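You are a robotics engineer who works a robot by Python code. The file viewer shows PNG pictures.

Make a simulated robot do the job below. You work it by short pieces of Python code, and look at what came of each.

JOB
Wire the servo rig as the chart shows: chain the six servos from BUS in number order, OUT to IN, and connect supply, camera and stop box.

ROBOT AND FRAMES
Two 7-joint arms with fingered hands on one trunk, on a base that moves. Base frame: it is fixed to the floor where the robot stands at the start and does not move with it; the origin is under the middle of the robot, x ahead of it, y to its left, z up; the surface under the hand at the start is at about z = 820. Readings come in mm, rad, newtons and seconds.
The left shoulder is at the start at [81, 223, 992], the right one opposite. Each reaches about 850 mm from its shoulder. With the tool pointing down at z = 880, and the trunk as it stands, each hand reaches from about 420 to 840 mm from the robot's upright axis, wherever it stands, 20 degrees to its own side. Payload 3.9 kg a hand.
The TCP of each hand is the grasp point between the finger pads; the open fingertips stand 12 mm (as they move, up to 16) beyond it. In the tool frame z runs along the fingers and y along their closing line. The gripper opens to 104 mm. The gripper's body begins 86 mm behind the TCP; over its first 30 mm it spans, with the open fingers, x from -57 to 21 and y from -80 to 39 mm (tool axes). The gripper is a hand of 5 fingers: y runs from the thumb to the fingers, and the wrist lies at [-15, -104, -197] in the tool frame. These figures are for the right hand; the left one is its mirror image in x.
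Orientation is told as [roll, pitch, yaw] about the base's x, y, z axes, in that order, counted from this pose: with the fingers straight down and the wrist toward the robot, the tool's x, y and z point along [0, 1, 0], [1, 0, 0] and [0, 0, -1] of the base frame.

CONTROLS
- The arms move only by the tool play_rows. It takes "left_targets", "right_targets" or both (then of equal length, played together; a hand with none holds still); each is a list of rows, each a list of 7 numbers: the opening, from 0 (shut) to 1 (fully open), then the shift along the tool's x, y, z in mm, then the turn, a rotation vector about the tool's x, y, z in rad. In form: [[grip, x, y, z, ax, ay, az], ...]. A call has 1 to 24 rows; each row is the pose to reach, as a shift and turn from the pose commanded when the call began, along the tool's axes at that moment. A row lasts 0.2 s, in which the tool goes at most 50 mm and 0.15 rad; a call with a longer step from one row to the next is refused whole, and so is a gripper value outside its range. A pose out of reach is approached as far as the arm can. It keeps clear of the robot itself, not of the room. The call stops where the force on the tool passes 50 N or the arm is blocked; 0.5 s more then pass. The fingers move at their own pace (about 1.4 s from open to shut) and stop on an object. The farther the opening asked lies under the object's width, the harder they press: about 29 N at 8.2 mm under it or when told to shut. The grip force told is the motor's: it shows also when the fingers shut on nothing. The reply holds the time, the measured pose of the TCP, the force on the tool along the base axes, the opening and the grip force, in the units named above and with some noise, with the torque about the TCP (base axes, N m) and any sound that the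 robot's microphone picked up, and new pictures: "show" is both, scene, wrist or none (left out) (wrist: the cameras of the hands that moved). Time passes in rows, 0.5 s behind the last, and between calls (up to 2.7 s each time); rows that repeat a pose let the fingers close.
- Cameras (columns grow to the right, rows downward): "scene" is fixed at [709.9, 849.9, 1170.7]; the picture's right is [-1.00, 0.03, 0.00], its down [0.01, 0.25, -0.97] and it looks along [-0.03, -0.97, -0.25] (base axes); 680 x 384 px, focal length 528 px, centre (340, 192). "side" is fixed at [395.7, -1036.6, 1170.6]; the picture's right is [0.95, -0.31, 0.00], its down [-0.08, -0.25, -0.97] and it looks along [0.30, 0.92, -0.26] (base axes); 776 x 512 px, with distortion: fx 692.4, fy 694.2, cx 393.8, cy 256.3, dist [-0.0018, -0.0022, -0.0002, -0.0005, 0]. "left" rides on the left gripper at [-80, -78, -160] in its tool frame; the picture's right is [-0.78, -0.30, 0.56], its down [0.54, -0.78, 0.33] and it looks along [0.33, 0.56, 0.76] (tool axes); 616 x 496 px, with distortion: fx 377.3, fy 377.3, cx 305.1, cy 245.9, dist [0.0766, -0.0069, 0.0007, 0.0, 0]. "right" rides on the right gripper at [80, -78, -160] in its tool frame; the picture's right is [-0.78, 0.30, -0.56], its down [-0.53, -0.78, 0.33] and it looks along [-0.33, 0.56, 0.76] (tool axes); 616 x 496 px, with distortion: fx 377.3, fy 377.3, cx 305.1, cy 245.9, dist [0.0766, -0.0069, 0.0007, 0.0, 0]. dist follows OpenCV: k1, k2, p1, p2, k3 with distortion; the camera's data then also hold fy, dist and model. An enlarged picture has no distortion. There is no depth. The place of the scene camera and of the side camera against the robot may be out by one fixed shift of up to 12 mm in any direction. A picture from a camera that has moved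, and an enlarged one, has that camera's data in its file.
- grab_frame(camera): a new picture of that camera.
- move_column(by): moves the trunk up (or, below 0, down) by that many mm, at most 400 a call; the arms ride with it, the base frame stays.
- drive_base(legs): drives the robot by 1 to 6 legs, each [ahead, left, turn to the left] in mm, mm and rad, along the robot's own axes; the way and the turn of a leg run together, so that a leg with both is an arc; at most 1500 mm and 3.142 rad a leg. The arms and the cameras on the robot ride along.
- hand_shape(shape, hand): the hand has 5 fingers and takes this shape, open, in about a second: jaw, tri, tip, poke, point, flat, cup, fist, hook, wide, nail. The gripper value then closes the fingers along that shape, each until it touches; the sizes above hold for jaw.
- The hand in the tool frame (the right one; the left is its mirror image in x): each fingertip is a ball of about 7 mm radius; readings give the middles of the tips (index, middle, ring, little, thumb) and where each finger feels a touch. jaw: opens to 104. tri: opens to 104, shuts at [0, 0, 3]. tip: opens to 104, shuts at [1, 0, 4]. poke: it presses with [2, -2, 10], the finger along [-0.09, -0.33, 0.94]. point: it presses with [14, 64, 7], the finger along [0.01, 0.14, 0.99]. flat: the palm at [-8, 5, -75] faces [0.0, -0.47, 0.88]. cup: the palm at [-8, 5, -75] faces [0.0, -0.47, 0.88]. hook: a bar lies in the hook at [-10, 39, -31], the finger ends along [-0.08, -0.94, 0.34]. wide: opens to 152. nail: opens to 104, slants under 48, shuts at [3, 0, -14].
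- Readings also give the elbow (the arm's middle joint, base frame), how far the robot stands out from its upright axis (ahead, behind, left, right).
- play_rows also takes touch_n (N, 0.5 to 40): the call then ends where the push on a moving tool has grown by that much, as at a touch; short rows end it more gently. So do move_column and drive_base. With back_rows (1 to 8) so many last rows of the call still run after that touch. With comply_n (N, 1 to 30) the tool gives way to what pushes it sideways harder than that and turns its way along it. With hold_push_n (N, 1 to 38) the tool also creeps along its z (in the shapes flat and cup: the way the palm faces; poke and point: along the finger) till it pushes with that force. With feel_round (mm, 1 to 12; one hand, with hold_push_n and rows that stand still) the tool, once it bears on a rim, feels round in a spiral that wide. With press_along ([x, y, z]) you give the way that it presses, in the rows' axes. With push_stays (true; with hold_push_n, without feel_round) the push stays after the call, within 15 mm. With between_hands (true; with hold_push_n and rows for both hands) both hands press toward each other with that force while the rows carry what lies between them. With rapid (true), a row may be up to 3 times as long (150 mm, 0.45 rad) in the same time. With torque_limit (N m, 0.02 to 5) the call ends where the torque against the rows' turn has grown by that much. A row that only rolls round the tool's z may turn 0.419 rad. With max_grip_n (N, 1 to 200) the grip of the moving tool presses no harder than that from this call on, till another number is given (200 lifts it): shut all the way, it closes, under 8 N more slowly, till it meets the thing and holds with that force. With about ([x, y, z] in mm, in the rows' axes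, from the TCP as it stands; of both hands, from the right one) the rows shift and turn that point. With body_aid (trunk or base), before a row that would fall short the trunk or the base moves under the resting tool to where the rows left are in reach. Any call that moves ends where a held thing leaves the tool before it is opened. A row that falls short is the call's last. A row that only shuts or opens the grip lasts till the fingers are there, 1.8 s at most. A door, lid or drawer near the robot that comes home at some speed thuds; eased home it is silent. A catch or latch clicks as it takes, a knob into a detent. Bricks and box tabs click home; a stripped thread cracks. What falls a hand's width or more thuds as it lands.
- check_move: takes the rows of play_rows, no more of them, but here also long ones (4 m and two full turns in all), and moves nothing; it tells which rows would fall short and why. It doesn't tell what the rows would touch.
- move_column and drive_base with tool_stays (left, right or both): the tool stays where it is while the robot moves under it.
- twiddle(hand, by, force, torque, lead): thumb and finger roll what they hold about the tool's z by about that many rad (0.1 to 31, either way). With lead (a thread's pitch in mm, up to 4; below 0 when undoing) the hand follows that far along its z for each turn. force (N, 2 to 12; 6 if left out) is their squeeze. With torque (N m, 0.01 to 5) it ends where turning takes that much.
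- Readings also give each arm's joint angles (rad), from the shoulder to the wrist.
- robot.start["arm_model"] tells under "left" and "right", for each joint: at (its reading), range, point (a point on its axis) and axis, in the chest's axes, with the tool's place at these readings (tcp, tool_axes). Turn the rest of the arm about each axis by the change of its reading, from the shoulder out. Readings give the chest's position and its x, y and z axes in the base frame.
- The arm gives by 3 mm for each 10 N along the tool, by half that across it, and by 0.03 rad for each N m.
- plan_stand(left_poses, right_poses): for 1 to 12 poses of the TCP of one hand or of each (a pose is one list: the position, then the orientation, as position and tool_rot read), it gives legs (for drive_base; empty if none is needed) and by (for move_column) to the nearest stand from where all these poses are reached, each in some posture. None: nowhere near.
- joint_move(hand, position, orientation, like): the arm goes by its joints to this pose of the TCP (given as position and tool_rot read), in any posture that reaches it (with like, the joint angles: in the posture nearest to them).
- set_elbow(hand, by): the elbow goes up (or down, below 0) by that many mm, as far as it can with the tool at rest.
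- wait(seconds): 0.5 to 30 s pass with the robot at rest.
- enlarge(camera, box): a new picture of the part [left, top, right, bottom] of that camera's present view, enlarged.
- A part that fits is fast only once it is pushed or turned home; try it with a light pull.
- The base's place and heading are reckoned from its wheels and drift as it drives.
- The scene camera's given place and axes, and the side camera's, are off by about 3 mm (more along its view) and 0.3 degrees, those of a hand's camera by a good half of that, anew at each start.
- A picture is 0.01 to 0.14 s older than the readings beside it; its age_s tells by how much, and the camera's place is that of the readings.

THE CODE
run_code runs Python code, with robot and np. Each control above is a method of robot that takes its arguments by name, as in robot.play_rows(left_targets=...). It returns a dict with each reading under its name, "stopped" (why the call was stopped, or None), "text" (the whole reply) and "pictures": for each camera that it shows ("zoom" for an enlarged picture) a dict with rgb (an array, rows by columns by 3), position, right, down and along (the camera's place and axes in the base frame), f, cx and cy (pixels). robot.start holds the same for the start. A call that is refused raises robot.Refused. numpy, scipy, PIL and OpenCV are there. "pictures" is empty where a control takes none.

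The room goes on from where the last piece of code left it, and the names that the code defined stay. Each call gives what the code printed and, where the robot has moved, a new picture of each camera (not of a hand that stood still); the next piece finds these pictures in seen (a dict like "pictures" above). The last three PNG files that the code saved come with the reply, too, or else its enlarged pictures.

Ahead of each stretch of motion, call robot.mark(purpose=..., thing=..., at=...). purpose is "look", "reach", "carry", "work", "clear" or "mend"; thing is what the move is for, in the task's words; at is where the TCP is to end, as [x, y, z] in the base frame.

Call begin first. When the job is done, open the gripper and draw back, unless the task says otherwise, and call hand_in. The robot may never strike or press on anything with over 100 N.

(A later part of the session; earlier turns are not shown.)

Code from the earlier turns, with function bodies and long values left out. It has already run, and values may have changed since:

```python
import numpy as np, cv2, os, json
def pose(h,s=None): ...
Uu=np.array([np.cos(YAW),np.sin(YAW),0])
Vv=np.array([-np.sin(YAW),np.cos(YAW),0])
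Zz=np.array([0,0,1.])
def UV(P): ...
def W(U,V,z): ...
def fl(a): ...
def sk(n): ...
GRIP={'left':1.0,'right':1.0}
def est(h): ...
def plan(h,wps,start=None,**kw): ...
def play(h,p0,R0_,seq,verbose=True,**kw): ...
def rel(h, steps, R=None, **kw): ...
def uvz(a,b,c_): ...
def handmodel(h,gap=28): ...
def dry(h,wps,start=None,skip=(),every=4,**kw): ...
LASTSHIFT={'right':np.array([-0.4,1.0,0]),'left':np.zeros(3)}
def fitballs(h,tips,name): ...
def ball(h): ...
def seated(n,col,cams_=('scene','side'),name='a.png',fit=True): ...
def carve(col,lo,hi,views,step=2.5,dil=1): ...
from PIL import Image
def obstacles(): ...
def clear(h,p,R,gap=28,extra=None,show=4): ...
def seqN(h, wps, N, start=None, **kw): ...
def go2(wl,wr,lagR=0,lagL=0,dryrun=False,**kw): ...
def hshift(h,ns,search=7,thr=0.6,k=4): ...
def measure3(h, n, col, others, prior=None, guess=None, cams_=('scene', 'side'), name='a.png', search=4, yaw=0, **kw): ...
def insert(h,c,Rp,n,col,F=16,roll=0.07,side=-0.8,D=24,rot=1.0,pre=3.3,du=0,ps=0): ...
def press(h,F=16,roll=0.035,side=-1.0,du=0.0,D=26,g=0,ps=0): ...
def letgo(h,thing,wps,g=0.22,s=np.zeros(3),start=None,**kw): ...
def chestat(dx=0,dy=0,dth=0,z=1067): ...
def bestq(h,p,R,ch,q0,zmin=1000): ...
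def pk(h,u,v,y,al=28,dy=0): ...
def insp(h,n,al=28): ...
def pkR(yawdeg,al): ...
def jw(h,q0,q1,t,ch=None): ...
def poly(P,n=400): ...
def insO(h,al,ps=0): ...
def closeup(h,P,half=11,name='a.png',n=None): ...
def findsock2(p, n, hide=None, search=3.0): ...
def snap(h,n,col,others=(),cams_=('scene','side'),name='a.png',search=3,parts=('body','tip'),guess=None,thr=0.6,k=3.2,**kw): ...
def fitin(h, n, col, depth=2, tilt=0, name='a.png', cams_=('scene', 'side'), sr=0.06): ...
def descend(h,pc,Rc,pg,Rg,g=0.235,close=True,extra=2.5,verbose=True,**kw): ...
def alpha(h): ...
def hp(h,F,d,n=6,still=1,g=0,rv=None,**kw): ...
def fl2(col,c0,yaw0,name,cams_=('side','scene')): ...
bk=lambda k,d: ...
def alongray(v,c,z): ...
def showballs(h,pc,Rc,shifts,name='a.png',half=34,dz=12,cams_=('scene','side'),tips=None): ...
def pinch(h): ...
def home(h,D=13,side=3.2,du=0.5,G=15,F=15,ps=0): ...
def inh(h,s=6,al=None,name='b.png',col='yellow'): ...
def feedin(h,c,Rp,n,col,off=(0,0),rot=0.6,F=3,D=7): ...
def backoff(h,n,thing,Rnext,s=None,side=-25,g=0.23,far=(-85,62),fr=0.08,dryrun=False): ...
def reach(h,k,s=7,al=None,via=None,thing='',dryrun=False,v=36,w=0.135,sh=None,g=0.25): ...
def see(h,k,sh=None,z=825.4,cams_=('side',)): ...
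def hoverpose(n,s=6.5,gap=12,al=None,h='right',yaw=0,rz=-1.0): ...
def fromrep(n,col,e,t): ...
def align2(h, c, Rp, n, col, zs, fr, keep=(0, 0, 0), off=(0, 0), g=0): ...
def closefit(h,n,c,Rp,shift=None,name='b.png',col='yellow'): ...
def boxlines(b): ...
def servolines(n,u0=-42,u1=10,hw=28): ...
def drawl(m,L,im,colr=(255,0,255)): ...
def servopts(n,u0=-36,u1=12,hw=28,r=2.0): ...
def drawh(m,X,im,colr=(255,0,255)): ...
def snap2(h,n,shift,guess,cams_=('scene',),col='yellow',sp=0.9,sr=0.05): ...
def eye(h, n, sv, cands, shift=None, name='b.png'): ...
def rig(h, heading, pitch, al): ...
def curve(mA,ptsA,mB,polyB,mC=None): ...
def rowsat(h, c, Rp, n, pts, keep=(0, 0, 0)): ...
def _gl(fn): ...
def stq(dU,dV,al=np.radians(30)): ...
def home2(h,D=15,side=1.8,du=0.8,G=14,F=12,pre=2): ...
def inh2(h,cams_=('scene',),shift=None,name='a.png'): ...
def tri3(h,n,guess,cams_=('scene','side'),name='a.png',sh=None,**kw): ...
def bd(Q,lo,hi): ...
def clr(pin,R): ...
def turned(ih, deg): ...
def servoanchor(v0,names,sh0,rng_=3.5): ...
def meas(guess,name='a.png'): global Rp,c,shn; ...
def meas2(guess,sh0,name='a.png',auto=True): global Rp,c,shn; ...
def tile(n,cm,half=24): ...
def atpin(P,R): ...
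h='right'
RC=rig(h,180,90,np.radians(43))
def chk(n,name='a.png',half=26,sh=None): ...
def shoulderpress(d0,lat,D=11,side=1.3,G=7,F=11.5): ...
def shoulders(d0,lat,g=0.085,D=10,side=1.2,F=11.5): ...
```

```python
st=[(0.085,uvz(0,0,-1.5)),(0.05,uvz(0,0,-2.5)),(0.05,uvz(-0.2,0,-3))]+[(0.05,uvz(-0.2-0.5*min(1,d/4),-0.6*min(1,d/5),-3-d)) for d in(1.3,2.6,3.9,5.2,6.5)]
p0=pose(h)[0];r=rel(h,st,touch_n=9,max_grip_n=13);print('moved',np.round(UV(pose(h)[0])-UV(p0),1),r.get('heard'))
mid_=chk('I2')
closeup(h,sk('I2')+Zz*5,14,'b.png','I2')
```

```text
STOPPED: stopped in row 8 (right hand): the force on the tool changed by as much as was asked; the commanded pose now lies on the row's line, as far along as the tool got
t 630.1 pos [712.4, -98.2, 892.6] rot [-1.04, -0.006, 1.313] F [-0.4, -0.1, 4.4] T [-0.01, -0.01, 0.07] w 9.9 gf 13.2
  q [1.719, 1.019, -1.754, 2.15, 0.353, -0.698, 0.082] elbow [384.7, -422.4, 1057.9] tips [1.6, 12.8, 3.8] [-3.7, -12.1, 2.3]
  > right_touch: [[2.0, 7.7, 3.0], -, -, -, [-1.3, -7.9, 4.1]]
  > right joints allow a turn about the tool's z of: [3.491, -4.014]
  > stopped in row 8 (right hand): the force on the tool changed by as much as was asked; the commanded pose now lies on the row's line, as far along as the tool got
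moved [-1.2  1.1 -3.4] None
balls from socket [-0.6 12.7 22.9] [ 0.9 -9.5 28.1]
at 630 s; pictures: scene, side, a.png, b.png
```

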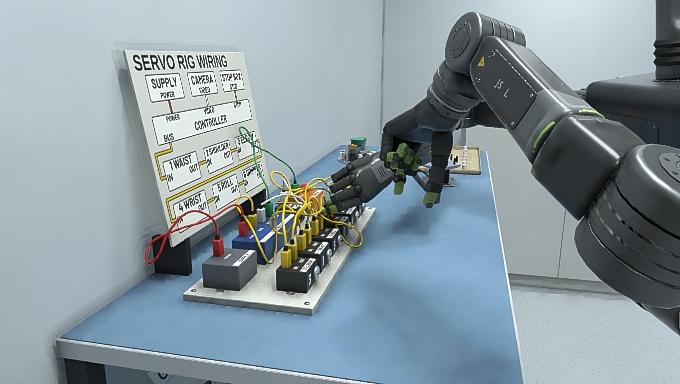

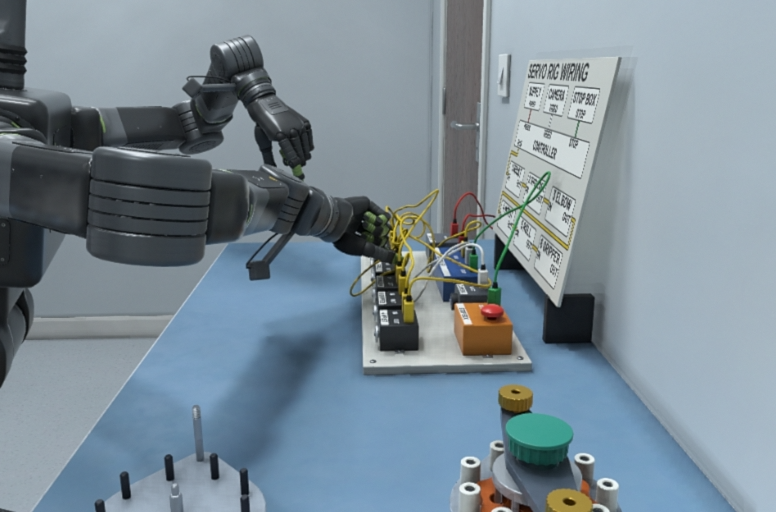

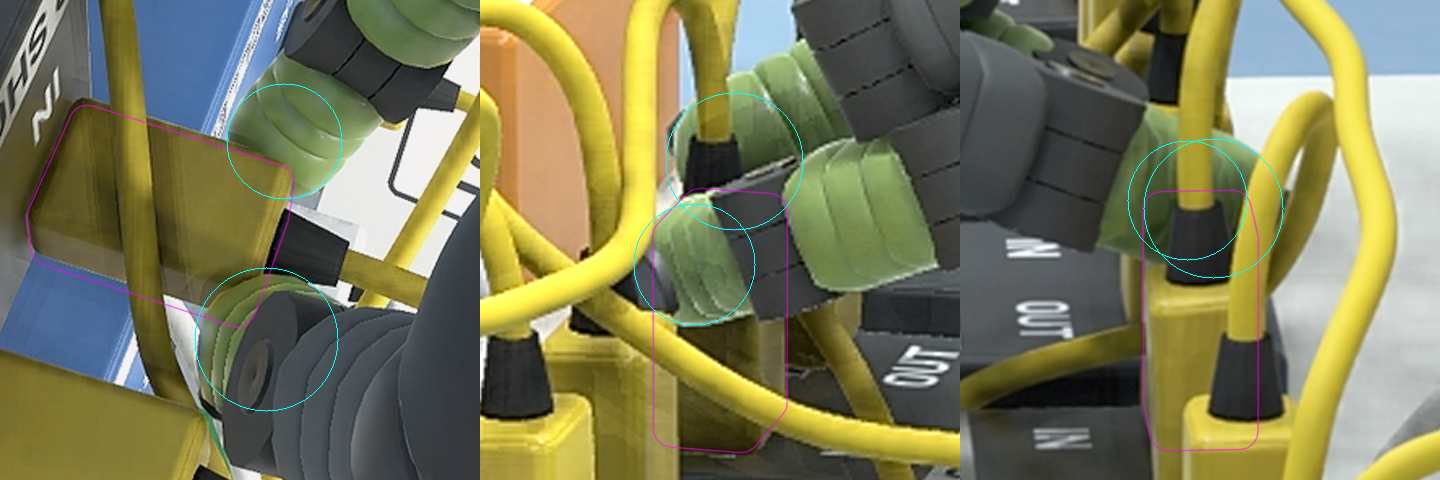

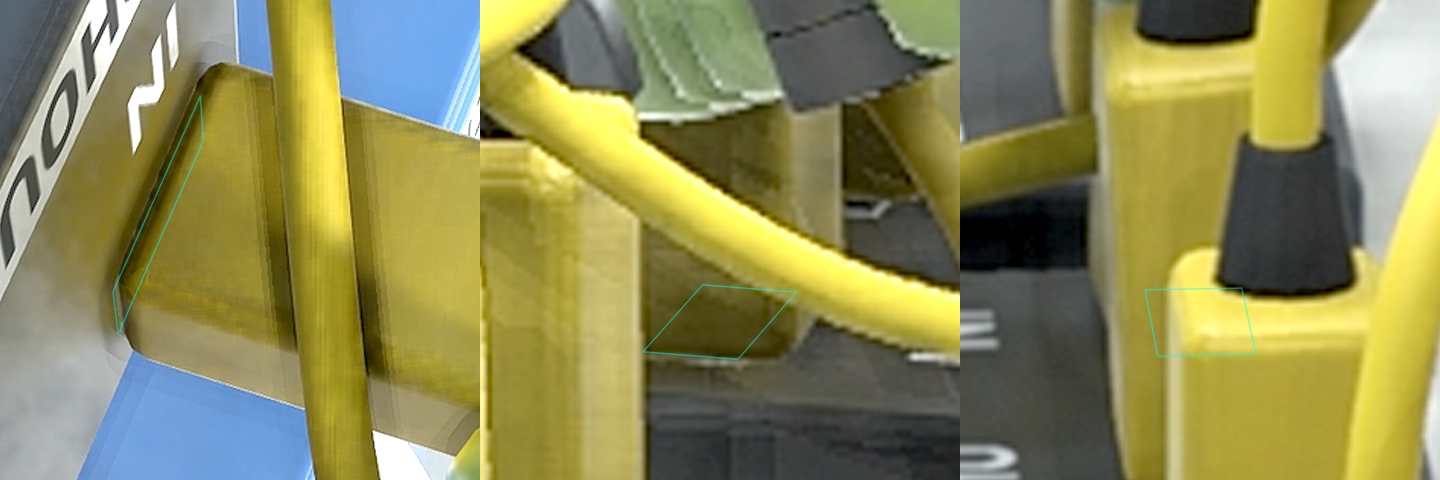

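```python
robot.mark(purpose='mend',thing='yellow plug in servo 2 OUT: press it straight and fully home',at=fl(W(712.6,60.4,893)))
st=[(0.175,uvz(0,1.2,2)),(0.175,uvz(0,2.2,3.5)),(0.175,uvz(-2,2,9.5)),(0.16,uvz(-11,1,16.5)),(0.15,uvz(-19,-7,20)),(0.15,uvz(-19.5,-22,20)),(0.15,uvz(-13,-29.8,18)),(0.145,uvz(-5,-30,15.5)),(0.135,uvz(-1.2,-30,14))]
r=rel(h,st);print(UV(pose(h)[0]))
mid_=chk('O2')
closeup(h,sk('I2')+Zz*10,20,'b.png','I2')
```

```text
t 632.3 pos [703.8, -128.4, 905.6] rot [-1.03, -0.004, 1.306] F [0.0, 0.9, -0.4] T [-0.01, 0.01, -0.01] w 14.4 gf 0.1
  q [1.765, 1.121, -1.758, 2.187, 0.45, -0.654, -0.003] elbow [353.9, -438.0, 1063.8] tips [1.6, 15.2, 3.5] [-0.5, -16.4, 3.4]
  > right joints allow a turn about the tool's z of: [3.665, -4.014]
[712.9  59.4 905.6]
balls from socket [-2.5 14.9 34.9] [ -1.6 -14.   36.6]
at 632 s; pictures: scene, right, side, a.png, b.png
```

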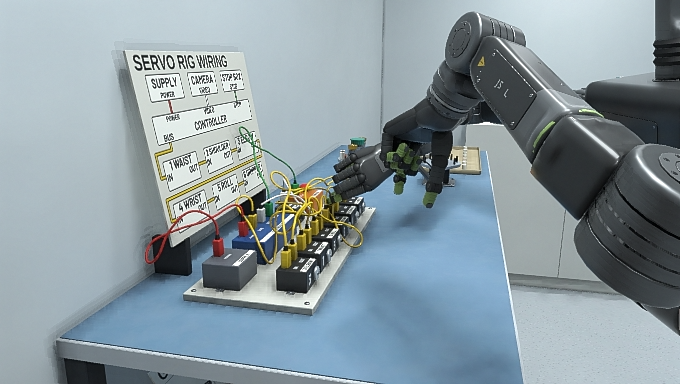

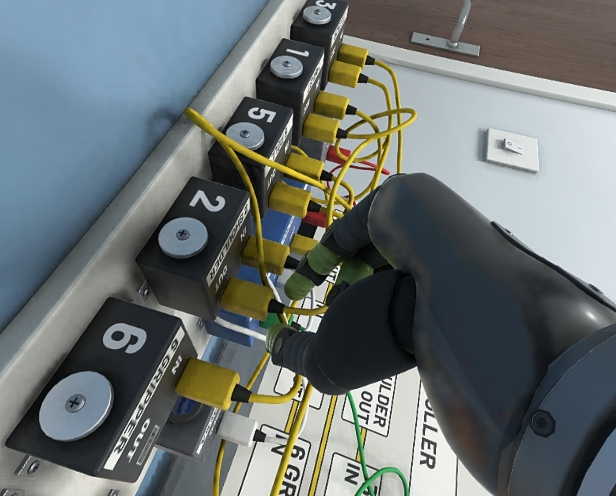

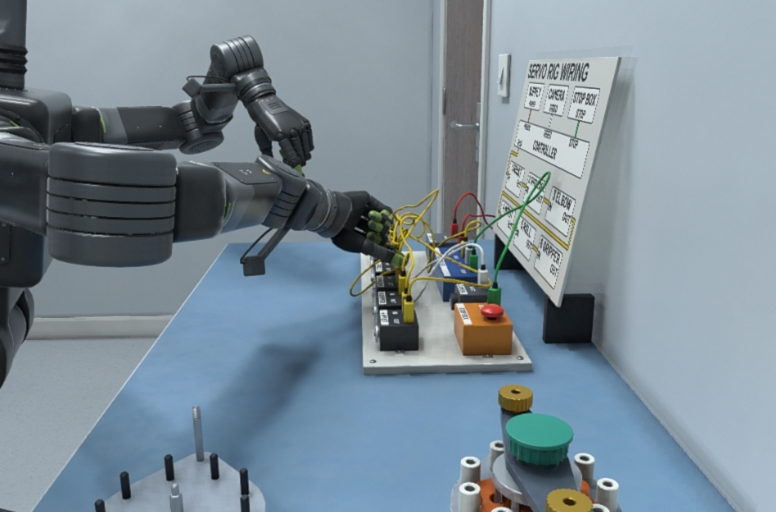

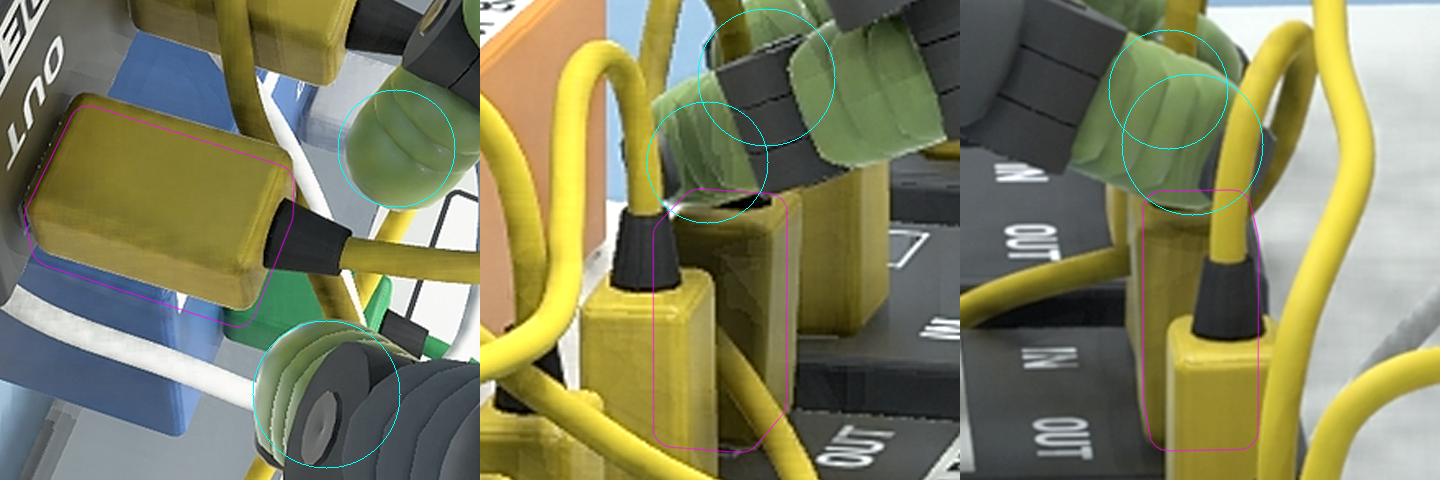

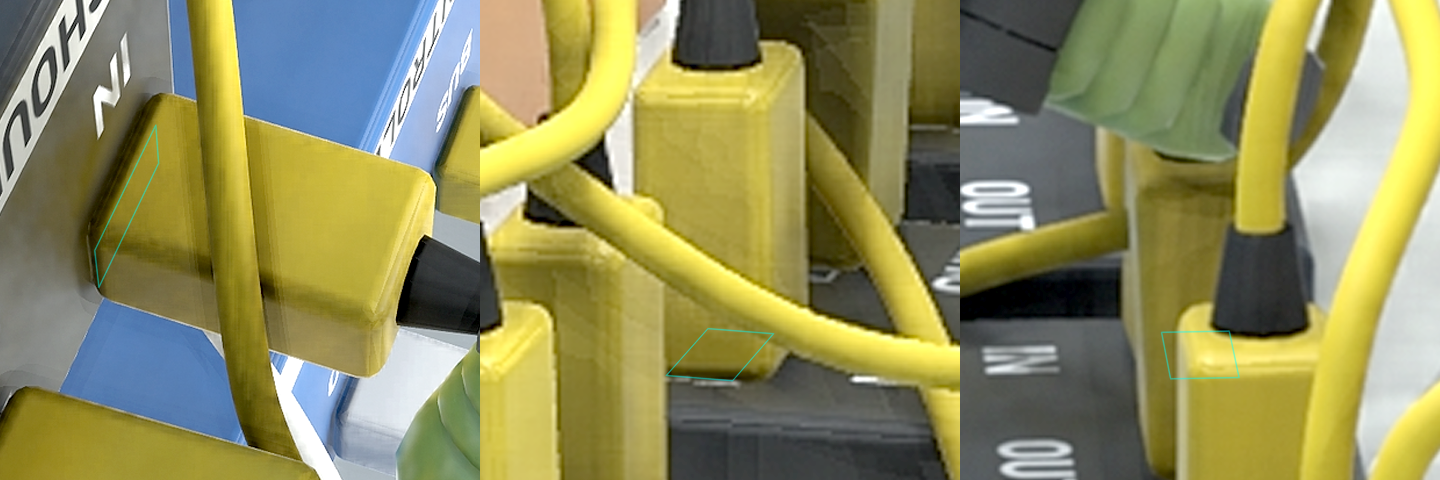

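```python
def reseat(d0,lat,Z0=10.5,D=10,side=1.6,G=13,F=12):
    sg=1 if h=='right' else -1;d0=np.array(d0,float)
    st=[(0.09,d0-Zz*3),(0.09,d0-Zz*6.5),(0.09,d0-Zz*(Z0-1.5)),(0.09,d0-Zz*Z0),(0.05,d0-Zz*(Z0+1.3)),(0.05,d0-Zz*(Z0+2))]
    for d in np.linspace(0,D-2,int((D-2)/1.3)+1)[1:]:
        f=min(1,d/4.5);st.append((0.05,d0+uvz(lat[0]*f,(lat[1]-sg*side)*f,-Z0-2-d)))
    p0=pose(h)[0];r=rel(h,st,touch_n=F,max_grip_n=G);print('moved',np.round(UV(pose(h)[0])-UV(p0),1),r.get('heard'));return r
r=reseat(uvz(0.8,0.4,0),(2.3,0),Z0=11.5,D=10)
mid_=chk('O2')
closeup(h,sk('O2')+Zz*5,14,'b.png','O2')
```

```text
STOPPED: stopped in row 8 (right hand): the force on the tool changed by as much as was asked; the commanded pose now lies on the row's line, as far along as the tool got
t 634.3 pos [705.1, -125.9, 900.5] rot [-1.045, -0.01, 1.308] F [1.2, -0.8, 2.7] T [0.07, -0.04, 0.0] w 7.8 gf 11.6
  q [1.724, 1.115, -1.74, 2.18, 0.396, -0.648, 0.021] elbow [359.5, -436.8, 1058.1] tips [2.4, 7.0, 3.0] [-0.3, -7.8, 2.3]
  > right_touch: [[4.3, 3.6, 4.0], -, -, -, [0.7, -2.7, 2.4]]
  > right joints allow a turn about the tool's z of: [3.665, -4.014]
  > stopped in row 8 (right hand): the force on the tool changed by as much as was asked; the commanded pose now lies on the row's line, as far along as the tool got
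moved [ 0.7  2.7 -5.1] None
balls from socket [-2.4  8.3 30.7] [-1.7 -3.8 33.3]
at 634 s; pictures: scene, right, side, a.png, b.png
```

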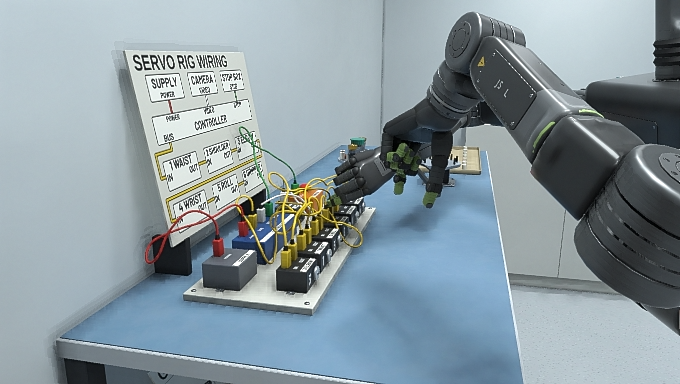

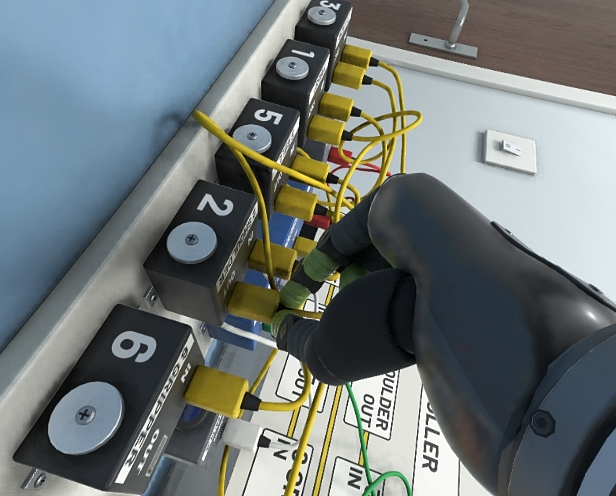

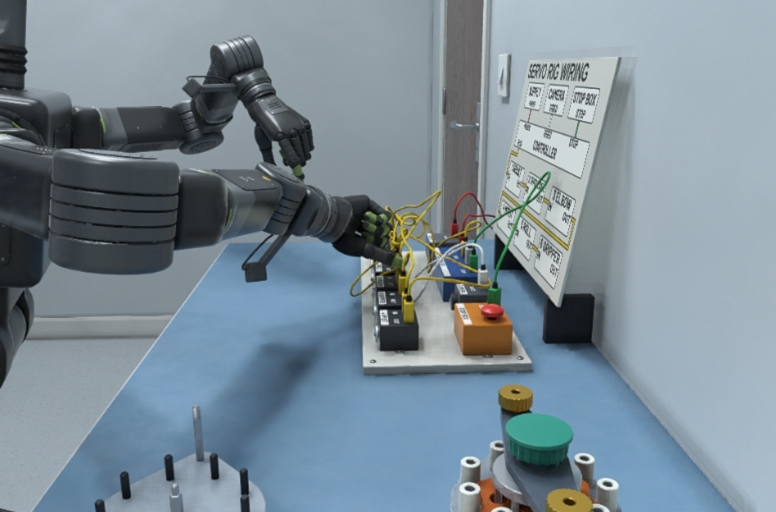

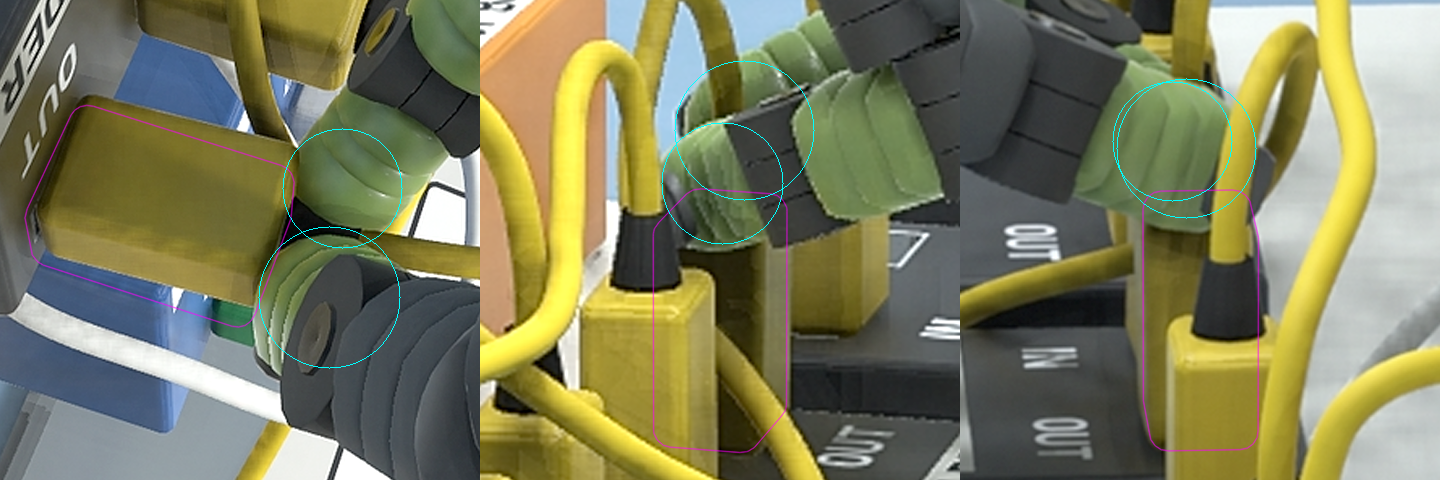

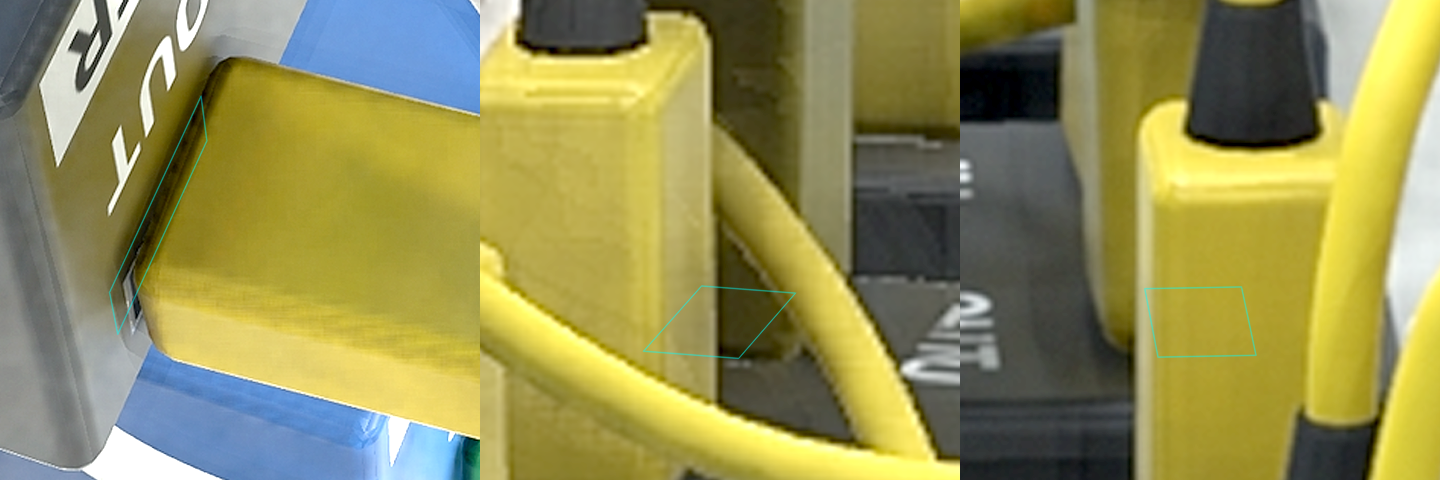

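```python
st=[(0.05,uvz(0.2*f_,-3.4*min(1,f_*1.3),-5.0*f_)) for f_ in(0.2,0.4,0.6,0.8,1.0)]
p0=pose(h)[0];r=rel(h,st,touch_n=9);print('moved',np.round(UV(pose(h)[0])-UV(p0),1),r.get('heard'))
mid_=chk('O2')
closeup(h,sk('O2')+Zz*5,14,'b.png','O2')
```

```text
t 635.8 pos [705.5, -129.0, 899.2] rot [-1.05, -0.012, 1.31] F [-0.6, 0.8, 10.5] T [0.06, -0.03, 0.0] w 4.6 gf 2.1
  q [1.712, 1.124, -1.738, 2.178, 0.377, -0.635, 0.024] elbow [354.3, -440.5, 1054.7] tips [1.8, 9.0, 4.8] [-1.8, -8.4, 1.2]
  > right_touch: [[4.0, 7.1, 6.5], -, -, -, [0.4, -4.4, 3.0]]
  > right joints allow a turn about the tool's z of: [3.665, -4.014]
moved [ 1.1 -2.9 -1.3] None
balls from socket [-0.8  9.1 27.2] [-2.2 -5.6 31.9]
at 636 s; pictures: scene, right, side, a.png, b.png
```

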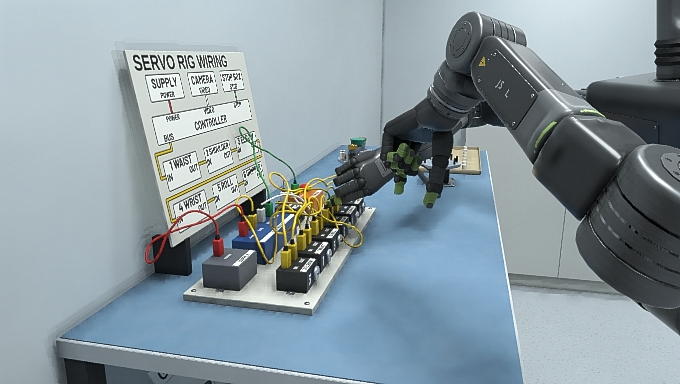

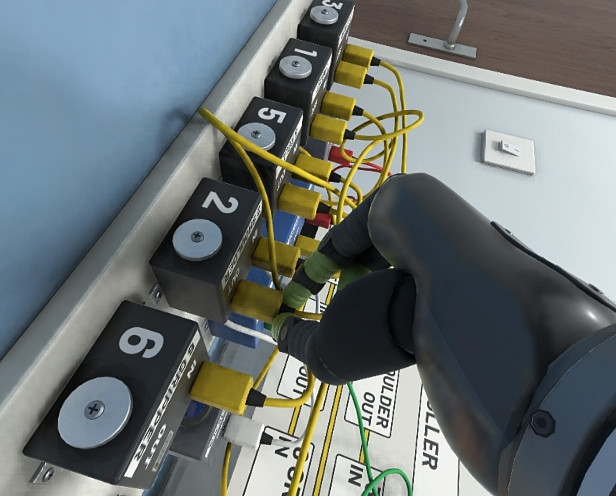

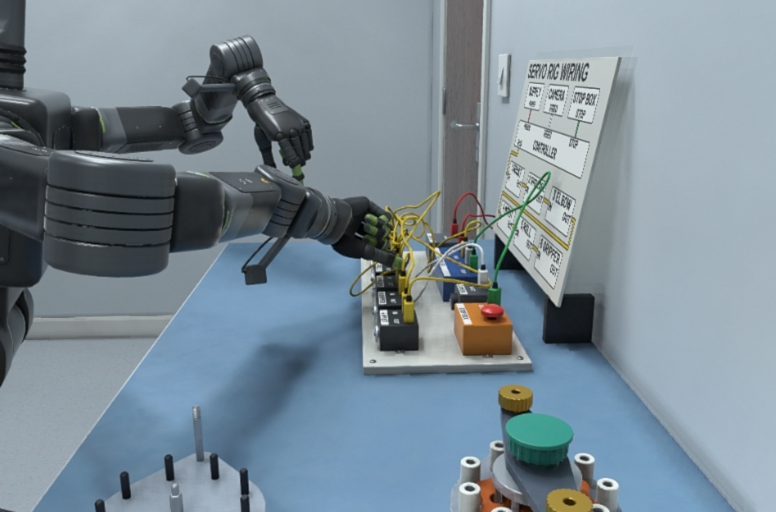

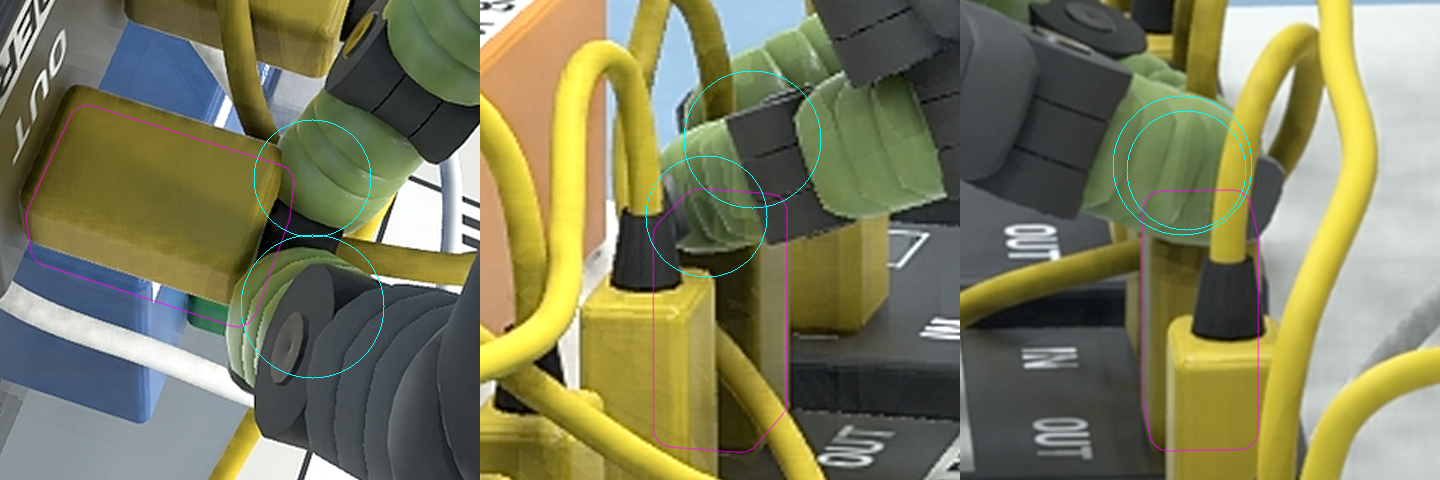

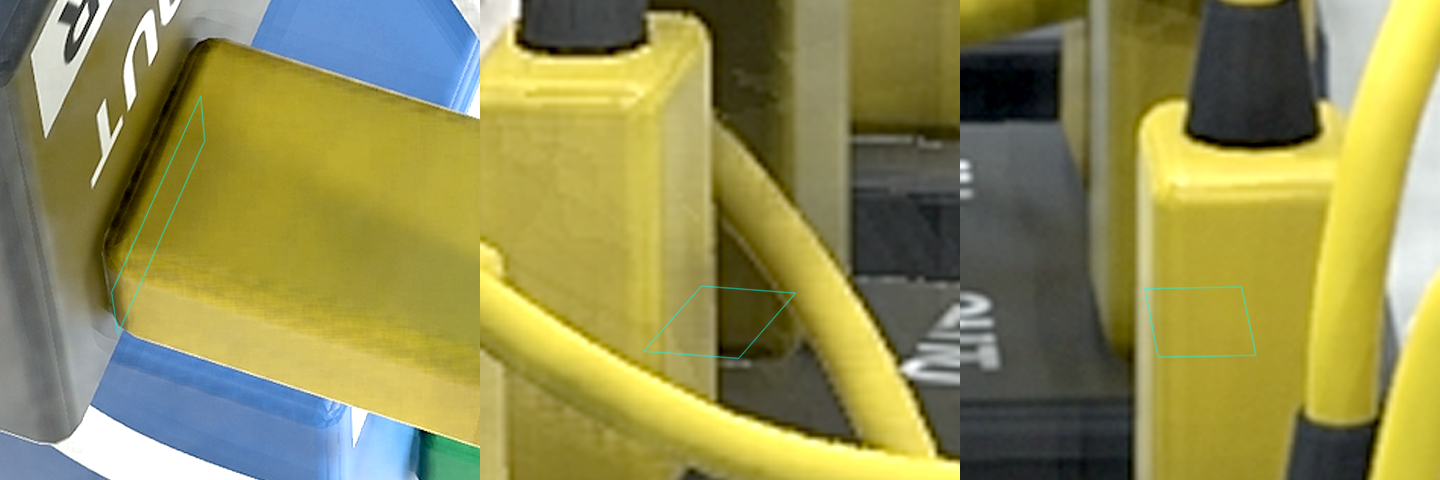

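```python
LASTSHIFT[h]=uvz(1.4,0.2,-1.4)
p0,R0_=est(h);s_=uvz(-0.5,1.5,8);zt=RC[:,2];tCAM=sk('CAM')+uvz(0,0,37)
WP=[(p0+s_+uvz(-13,0,9),R0_,0.15),(p0+s_+uvz(-30,-2,30),R0_,0.15),(atpin(W(690,42,985),RC),rig(h,180,90,np.radians(38)),0.15),(atpin(W(742,18,992),RC),RC,0.15),(atpin(tCAM-zt*58,RC),RC,0.15),(atpin(tCAM-zt*11,RC),RC,0.145)]
GRIP[h]=0.15;seq=dry(h,WP,start=(p0+s_,R0_),v=26,w=0.12,every=2);GRIP[h]=0.05
SR=handmodel('right',15)
for q_ in seq[-5:]+[(atpin(tCAM-Zz*8,RC),RC,0)]:
    X=q_[0]+SR[:,:3]@q_[1].T;Q=np.stack([X@Uu,X@Vv,X[:,2]],1)
    print('button',round((bd(Q,[800,-122,870],[834,-88,893])-SR[:,3]).min()),'green plug+cord',round((bd(Q,[824,-72,870],[840,-56,960])-SR[:,3]).min()),'chart',round((bd(Q,[890,-200,870],[990,400,1200])-SR[:,3]).min()),'row cords',round((bd(Q,[712,-95,864],[745,100,945])-SR[:,3]).min()))
```

```text
12 rows; every row is in reach
0 [ 698. -125.  911.] [ 1.74  1.13 -1.74  2.2   0.42 -0.65  0.01] m 0.32 el [ 353. -439. 1061.] err 0.0 0.0
2 [ 675. -124.  946.] [ 1.87  1.17 -1.74  2.28  0.6  -0.72 -0.06] m 0.23 el [ 340. -445. 1079.] err 0.0 0.0
4 [ 682. -146.  990.] [ 2.08  1.18 -1.76  2.16  1.13 -0.72 -0.37] m 0.35 el [ 329. -447. 1108.] err 0.0 0.0
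6 [ 721. -176.  989.] [ 2.09  1.15 -1.78  1.95  1.41 -0.68 -0.65] m 0.56 el [ 338. -442. 1112.] err 0.0 0.0
8 [ 757. -190.  955.] [ 2.01  1.1  -1.81  1.81  1.45 -0.58 -0.76] m 0.7 el [ 355. -435. 1103.] err 0.0 0.0
10 [ 787. -199.  925.] [ 1.93  1.04 -1.83  1.68  1.52 -0.5  -0.88] m 0.74 el [ 374. -424. 1094.] err 0.0 0.0
11 [ 793. -200.  919.] [ 1.92  1.03 -1.83  1.65  1.53 -0.48 -0.9 ] m 0.74 el [ 378. -422. 1092.] err 0.0 0.0
clear [('plugO2', 3.1, 0, [1, -15, 5]), ('plugI2', 4.4, 0, [1, 14, 6]), ('plugCAM', 4.8, 11, [1, 14, 6]), ('plugI6', 16.6, 0, [1, -18, 0]), ('servo2', 35.3, 0, [1, -15, 5]), ('camera', 36.8, 11, [1, -15, 5])]
button 113 green plug+cord 74 chart 117 row cords 22
button 97 green plug+cord 60 chart 99 row cords 20
button 85 green plug+cord 48 chart 80 row cords 16
button 76 green plug+cord 39 chart 67 row cords 15
button 71 green plug+cord 35 chart 61 row cords 12
button 60 green plug+cord 29 chart 53 row cords 2
at 636 s; pictures: scene, side
```

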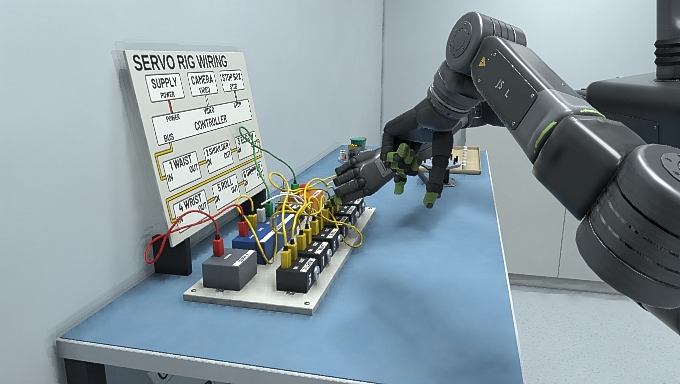

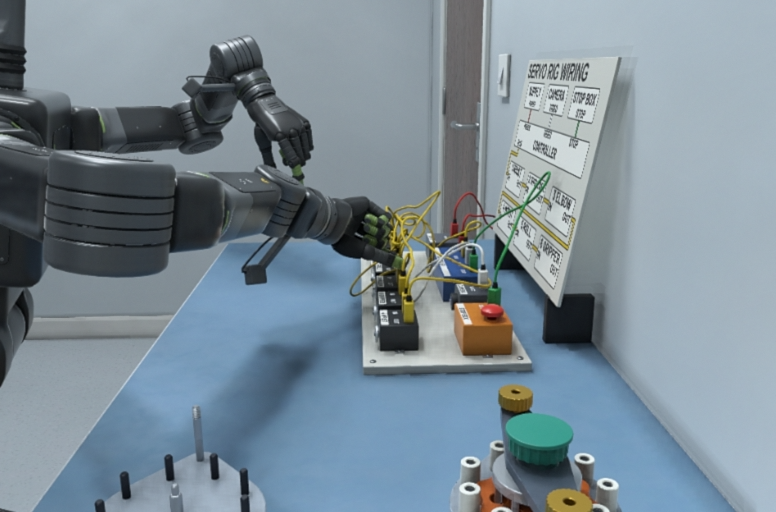

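```python
robot.mark(purpose='mend',thing='white plug in the camera: press it fully home',at=fl(atpin(tCAM-Zz*5,RC)))
GRIP[h]=0.15;_,_,seq=plan(h,WP,(p0+s_,R0_),v=26,w=0.12)
r=play(h,p0,R0_,[(p0+s_*0.7,R0_,0.15),(p0+s_,R0_,0.15)]+seq)
mid_=chk('CAM',half=32)
a_=robot.enlarge(camera='side',box=[400,200,530,340])['pictures']['zoom']['rgb'];Image.fromarray(a_).save('b.png')
```

```text
t 639.3 pos [791.6, -202.7, 912.5] rot [-0.812, 0.003, 1.308] F [0.4, 0.2, 0.6] T [0.0, 0.01, -0.01] w 16.2 gf 0.1
  q [1.899, 1.042, -1.796, 1.67, 1.515, -0.503, -0.895] elbow [375.4, -426.3, 1085.8] tips [-0.1, 13.6, 3.7] [0.4, -14.3, 3.1]
  > right joints allow a turn about the tool's z of: [0.175, -3.142]
balls from socket [-7.1  9.7 37.9] [ -7.9 -15.5  38. ]
at 639 s; pictures: scene, right, side, a.png, b.png
```

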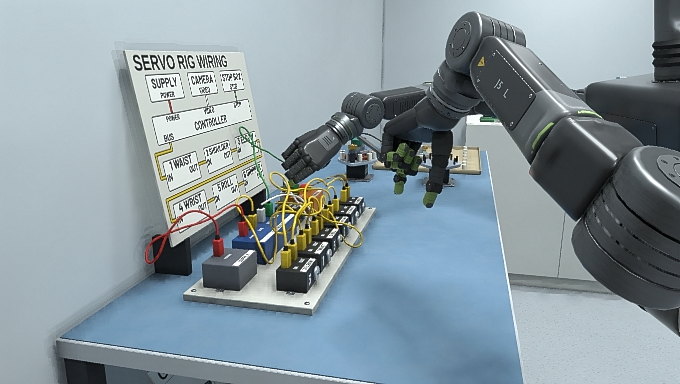

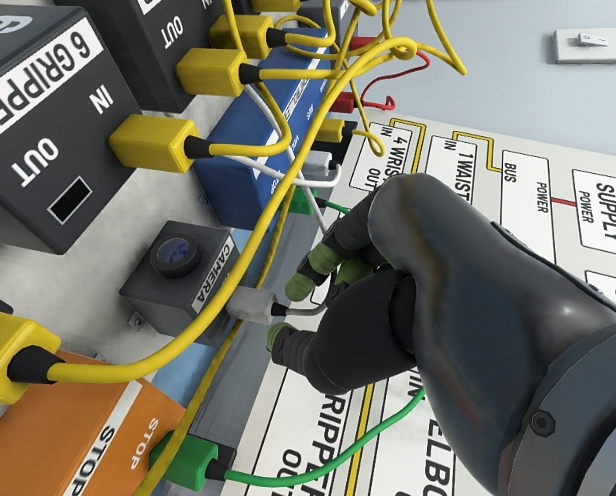

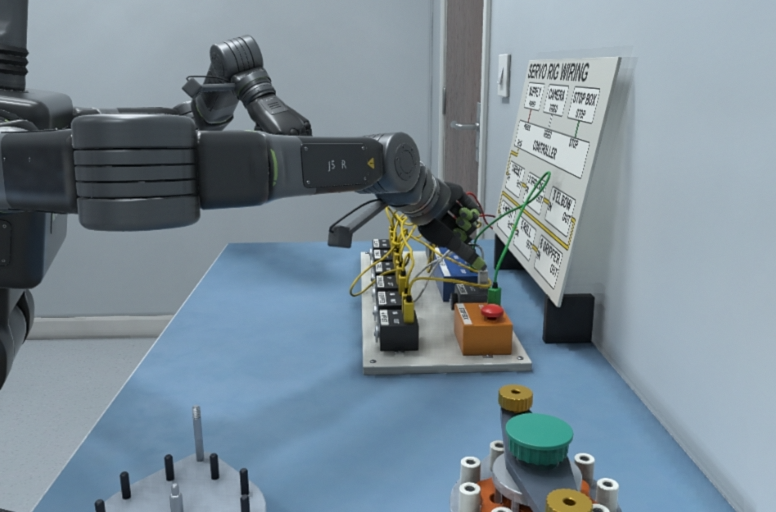

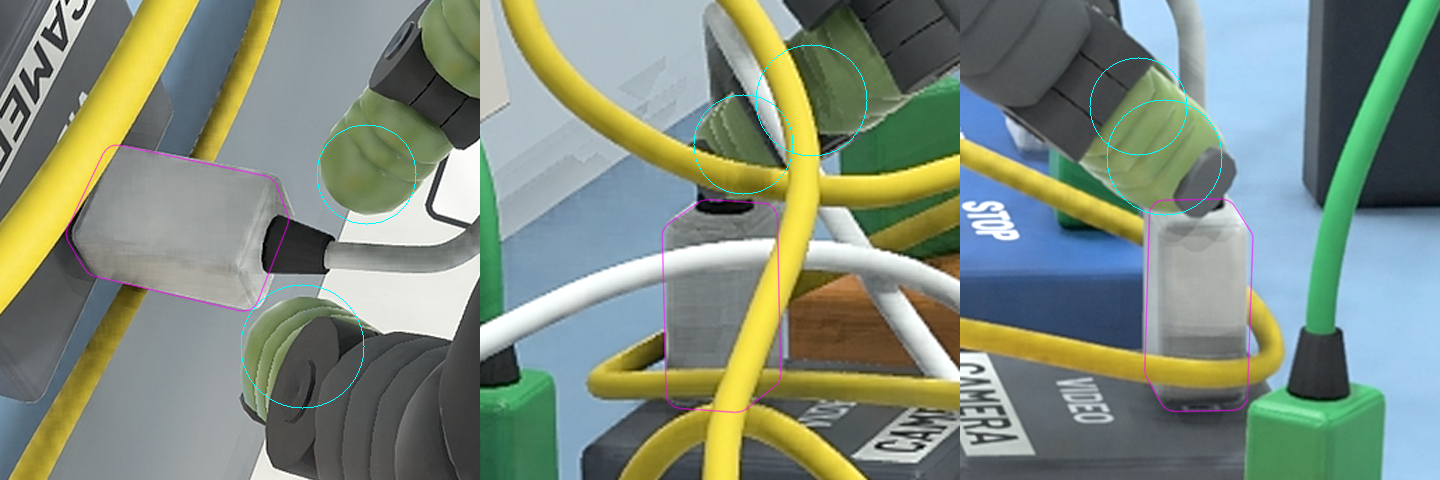

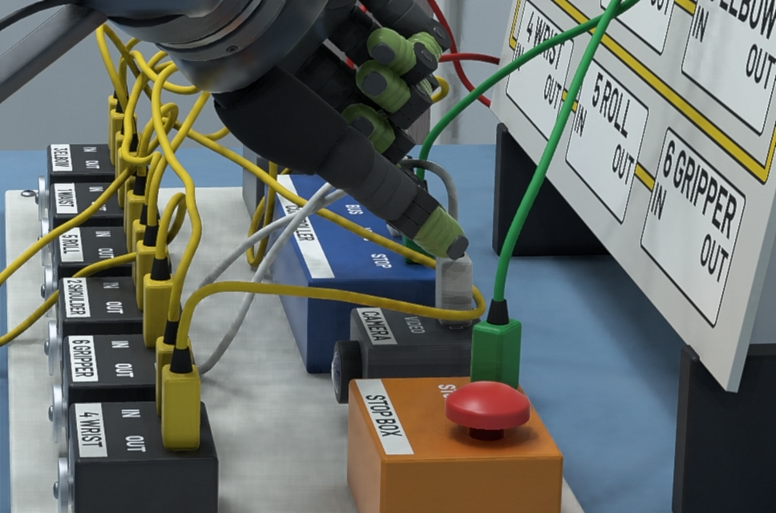

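```python
d0=uvz(7.6,2.7,-1.8)
st=[(0.145,uvz(3,2,-0.4)),(0.11,uvz(6.5,2.7,-1.2)),(0.065,d0)]
for d in np.linspace(0,11,9)[1:]:
    f_=np.clip((d-3)/6,0,1);st.append((0.065,d0+uvz(0.8*f_,-2.0*f_,-d)))
p0=pose(h)[0];r=rel(h,st,touch_n=11.5,max_grip_n=8);print('moved',np.round(UV(pose(h)[0])-UV(p0),1),r.get('heard'))
mid_=chk('CAM',half=28)
closeup(h,sk('CAM')+Zz*5,15,'b.png')
```

```text
t 641.7 pos [799.8, -202.1, 906.4] rot [-0.82, -0.002, 1.308] F [0.5, 1.7, 9.3] T [-0.03, -0.04, 0.0] w 10.8 gf 7.6
  q [1.871, 1.023, -1.787, 1.634, 1.529, -0.478, -0.927] elbow [381.4, -420.4, 1082.5] tips [2.8, 7.2, 3.4] [-0.4, -9.0, 0.9]
  > right_touch: [[3.5, 3.6, 5.0], -, -, -, [-1.1, -2.8, 2.6]]
  > right joints allow a turn about the tool's z of: [0.0, -3.142]
moved [ 7.7  2.7 -6.1] None
balls from socket [-1.7  5.4 30.8] [-1.3 -8.1 34.9]
at 642 s; pictures: scene, right, side, a.png, b.png
```

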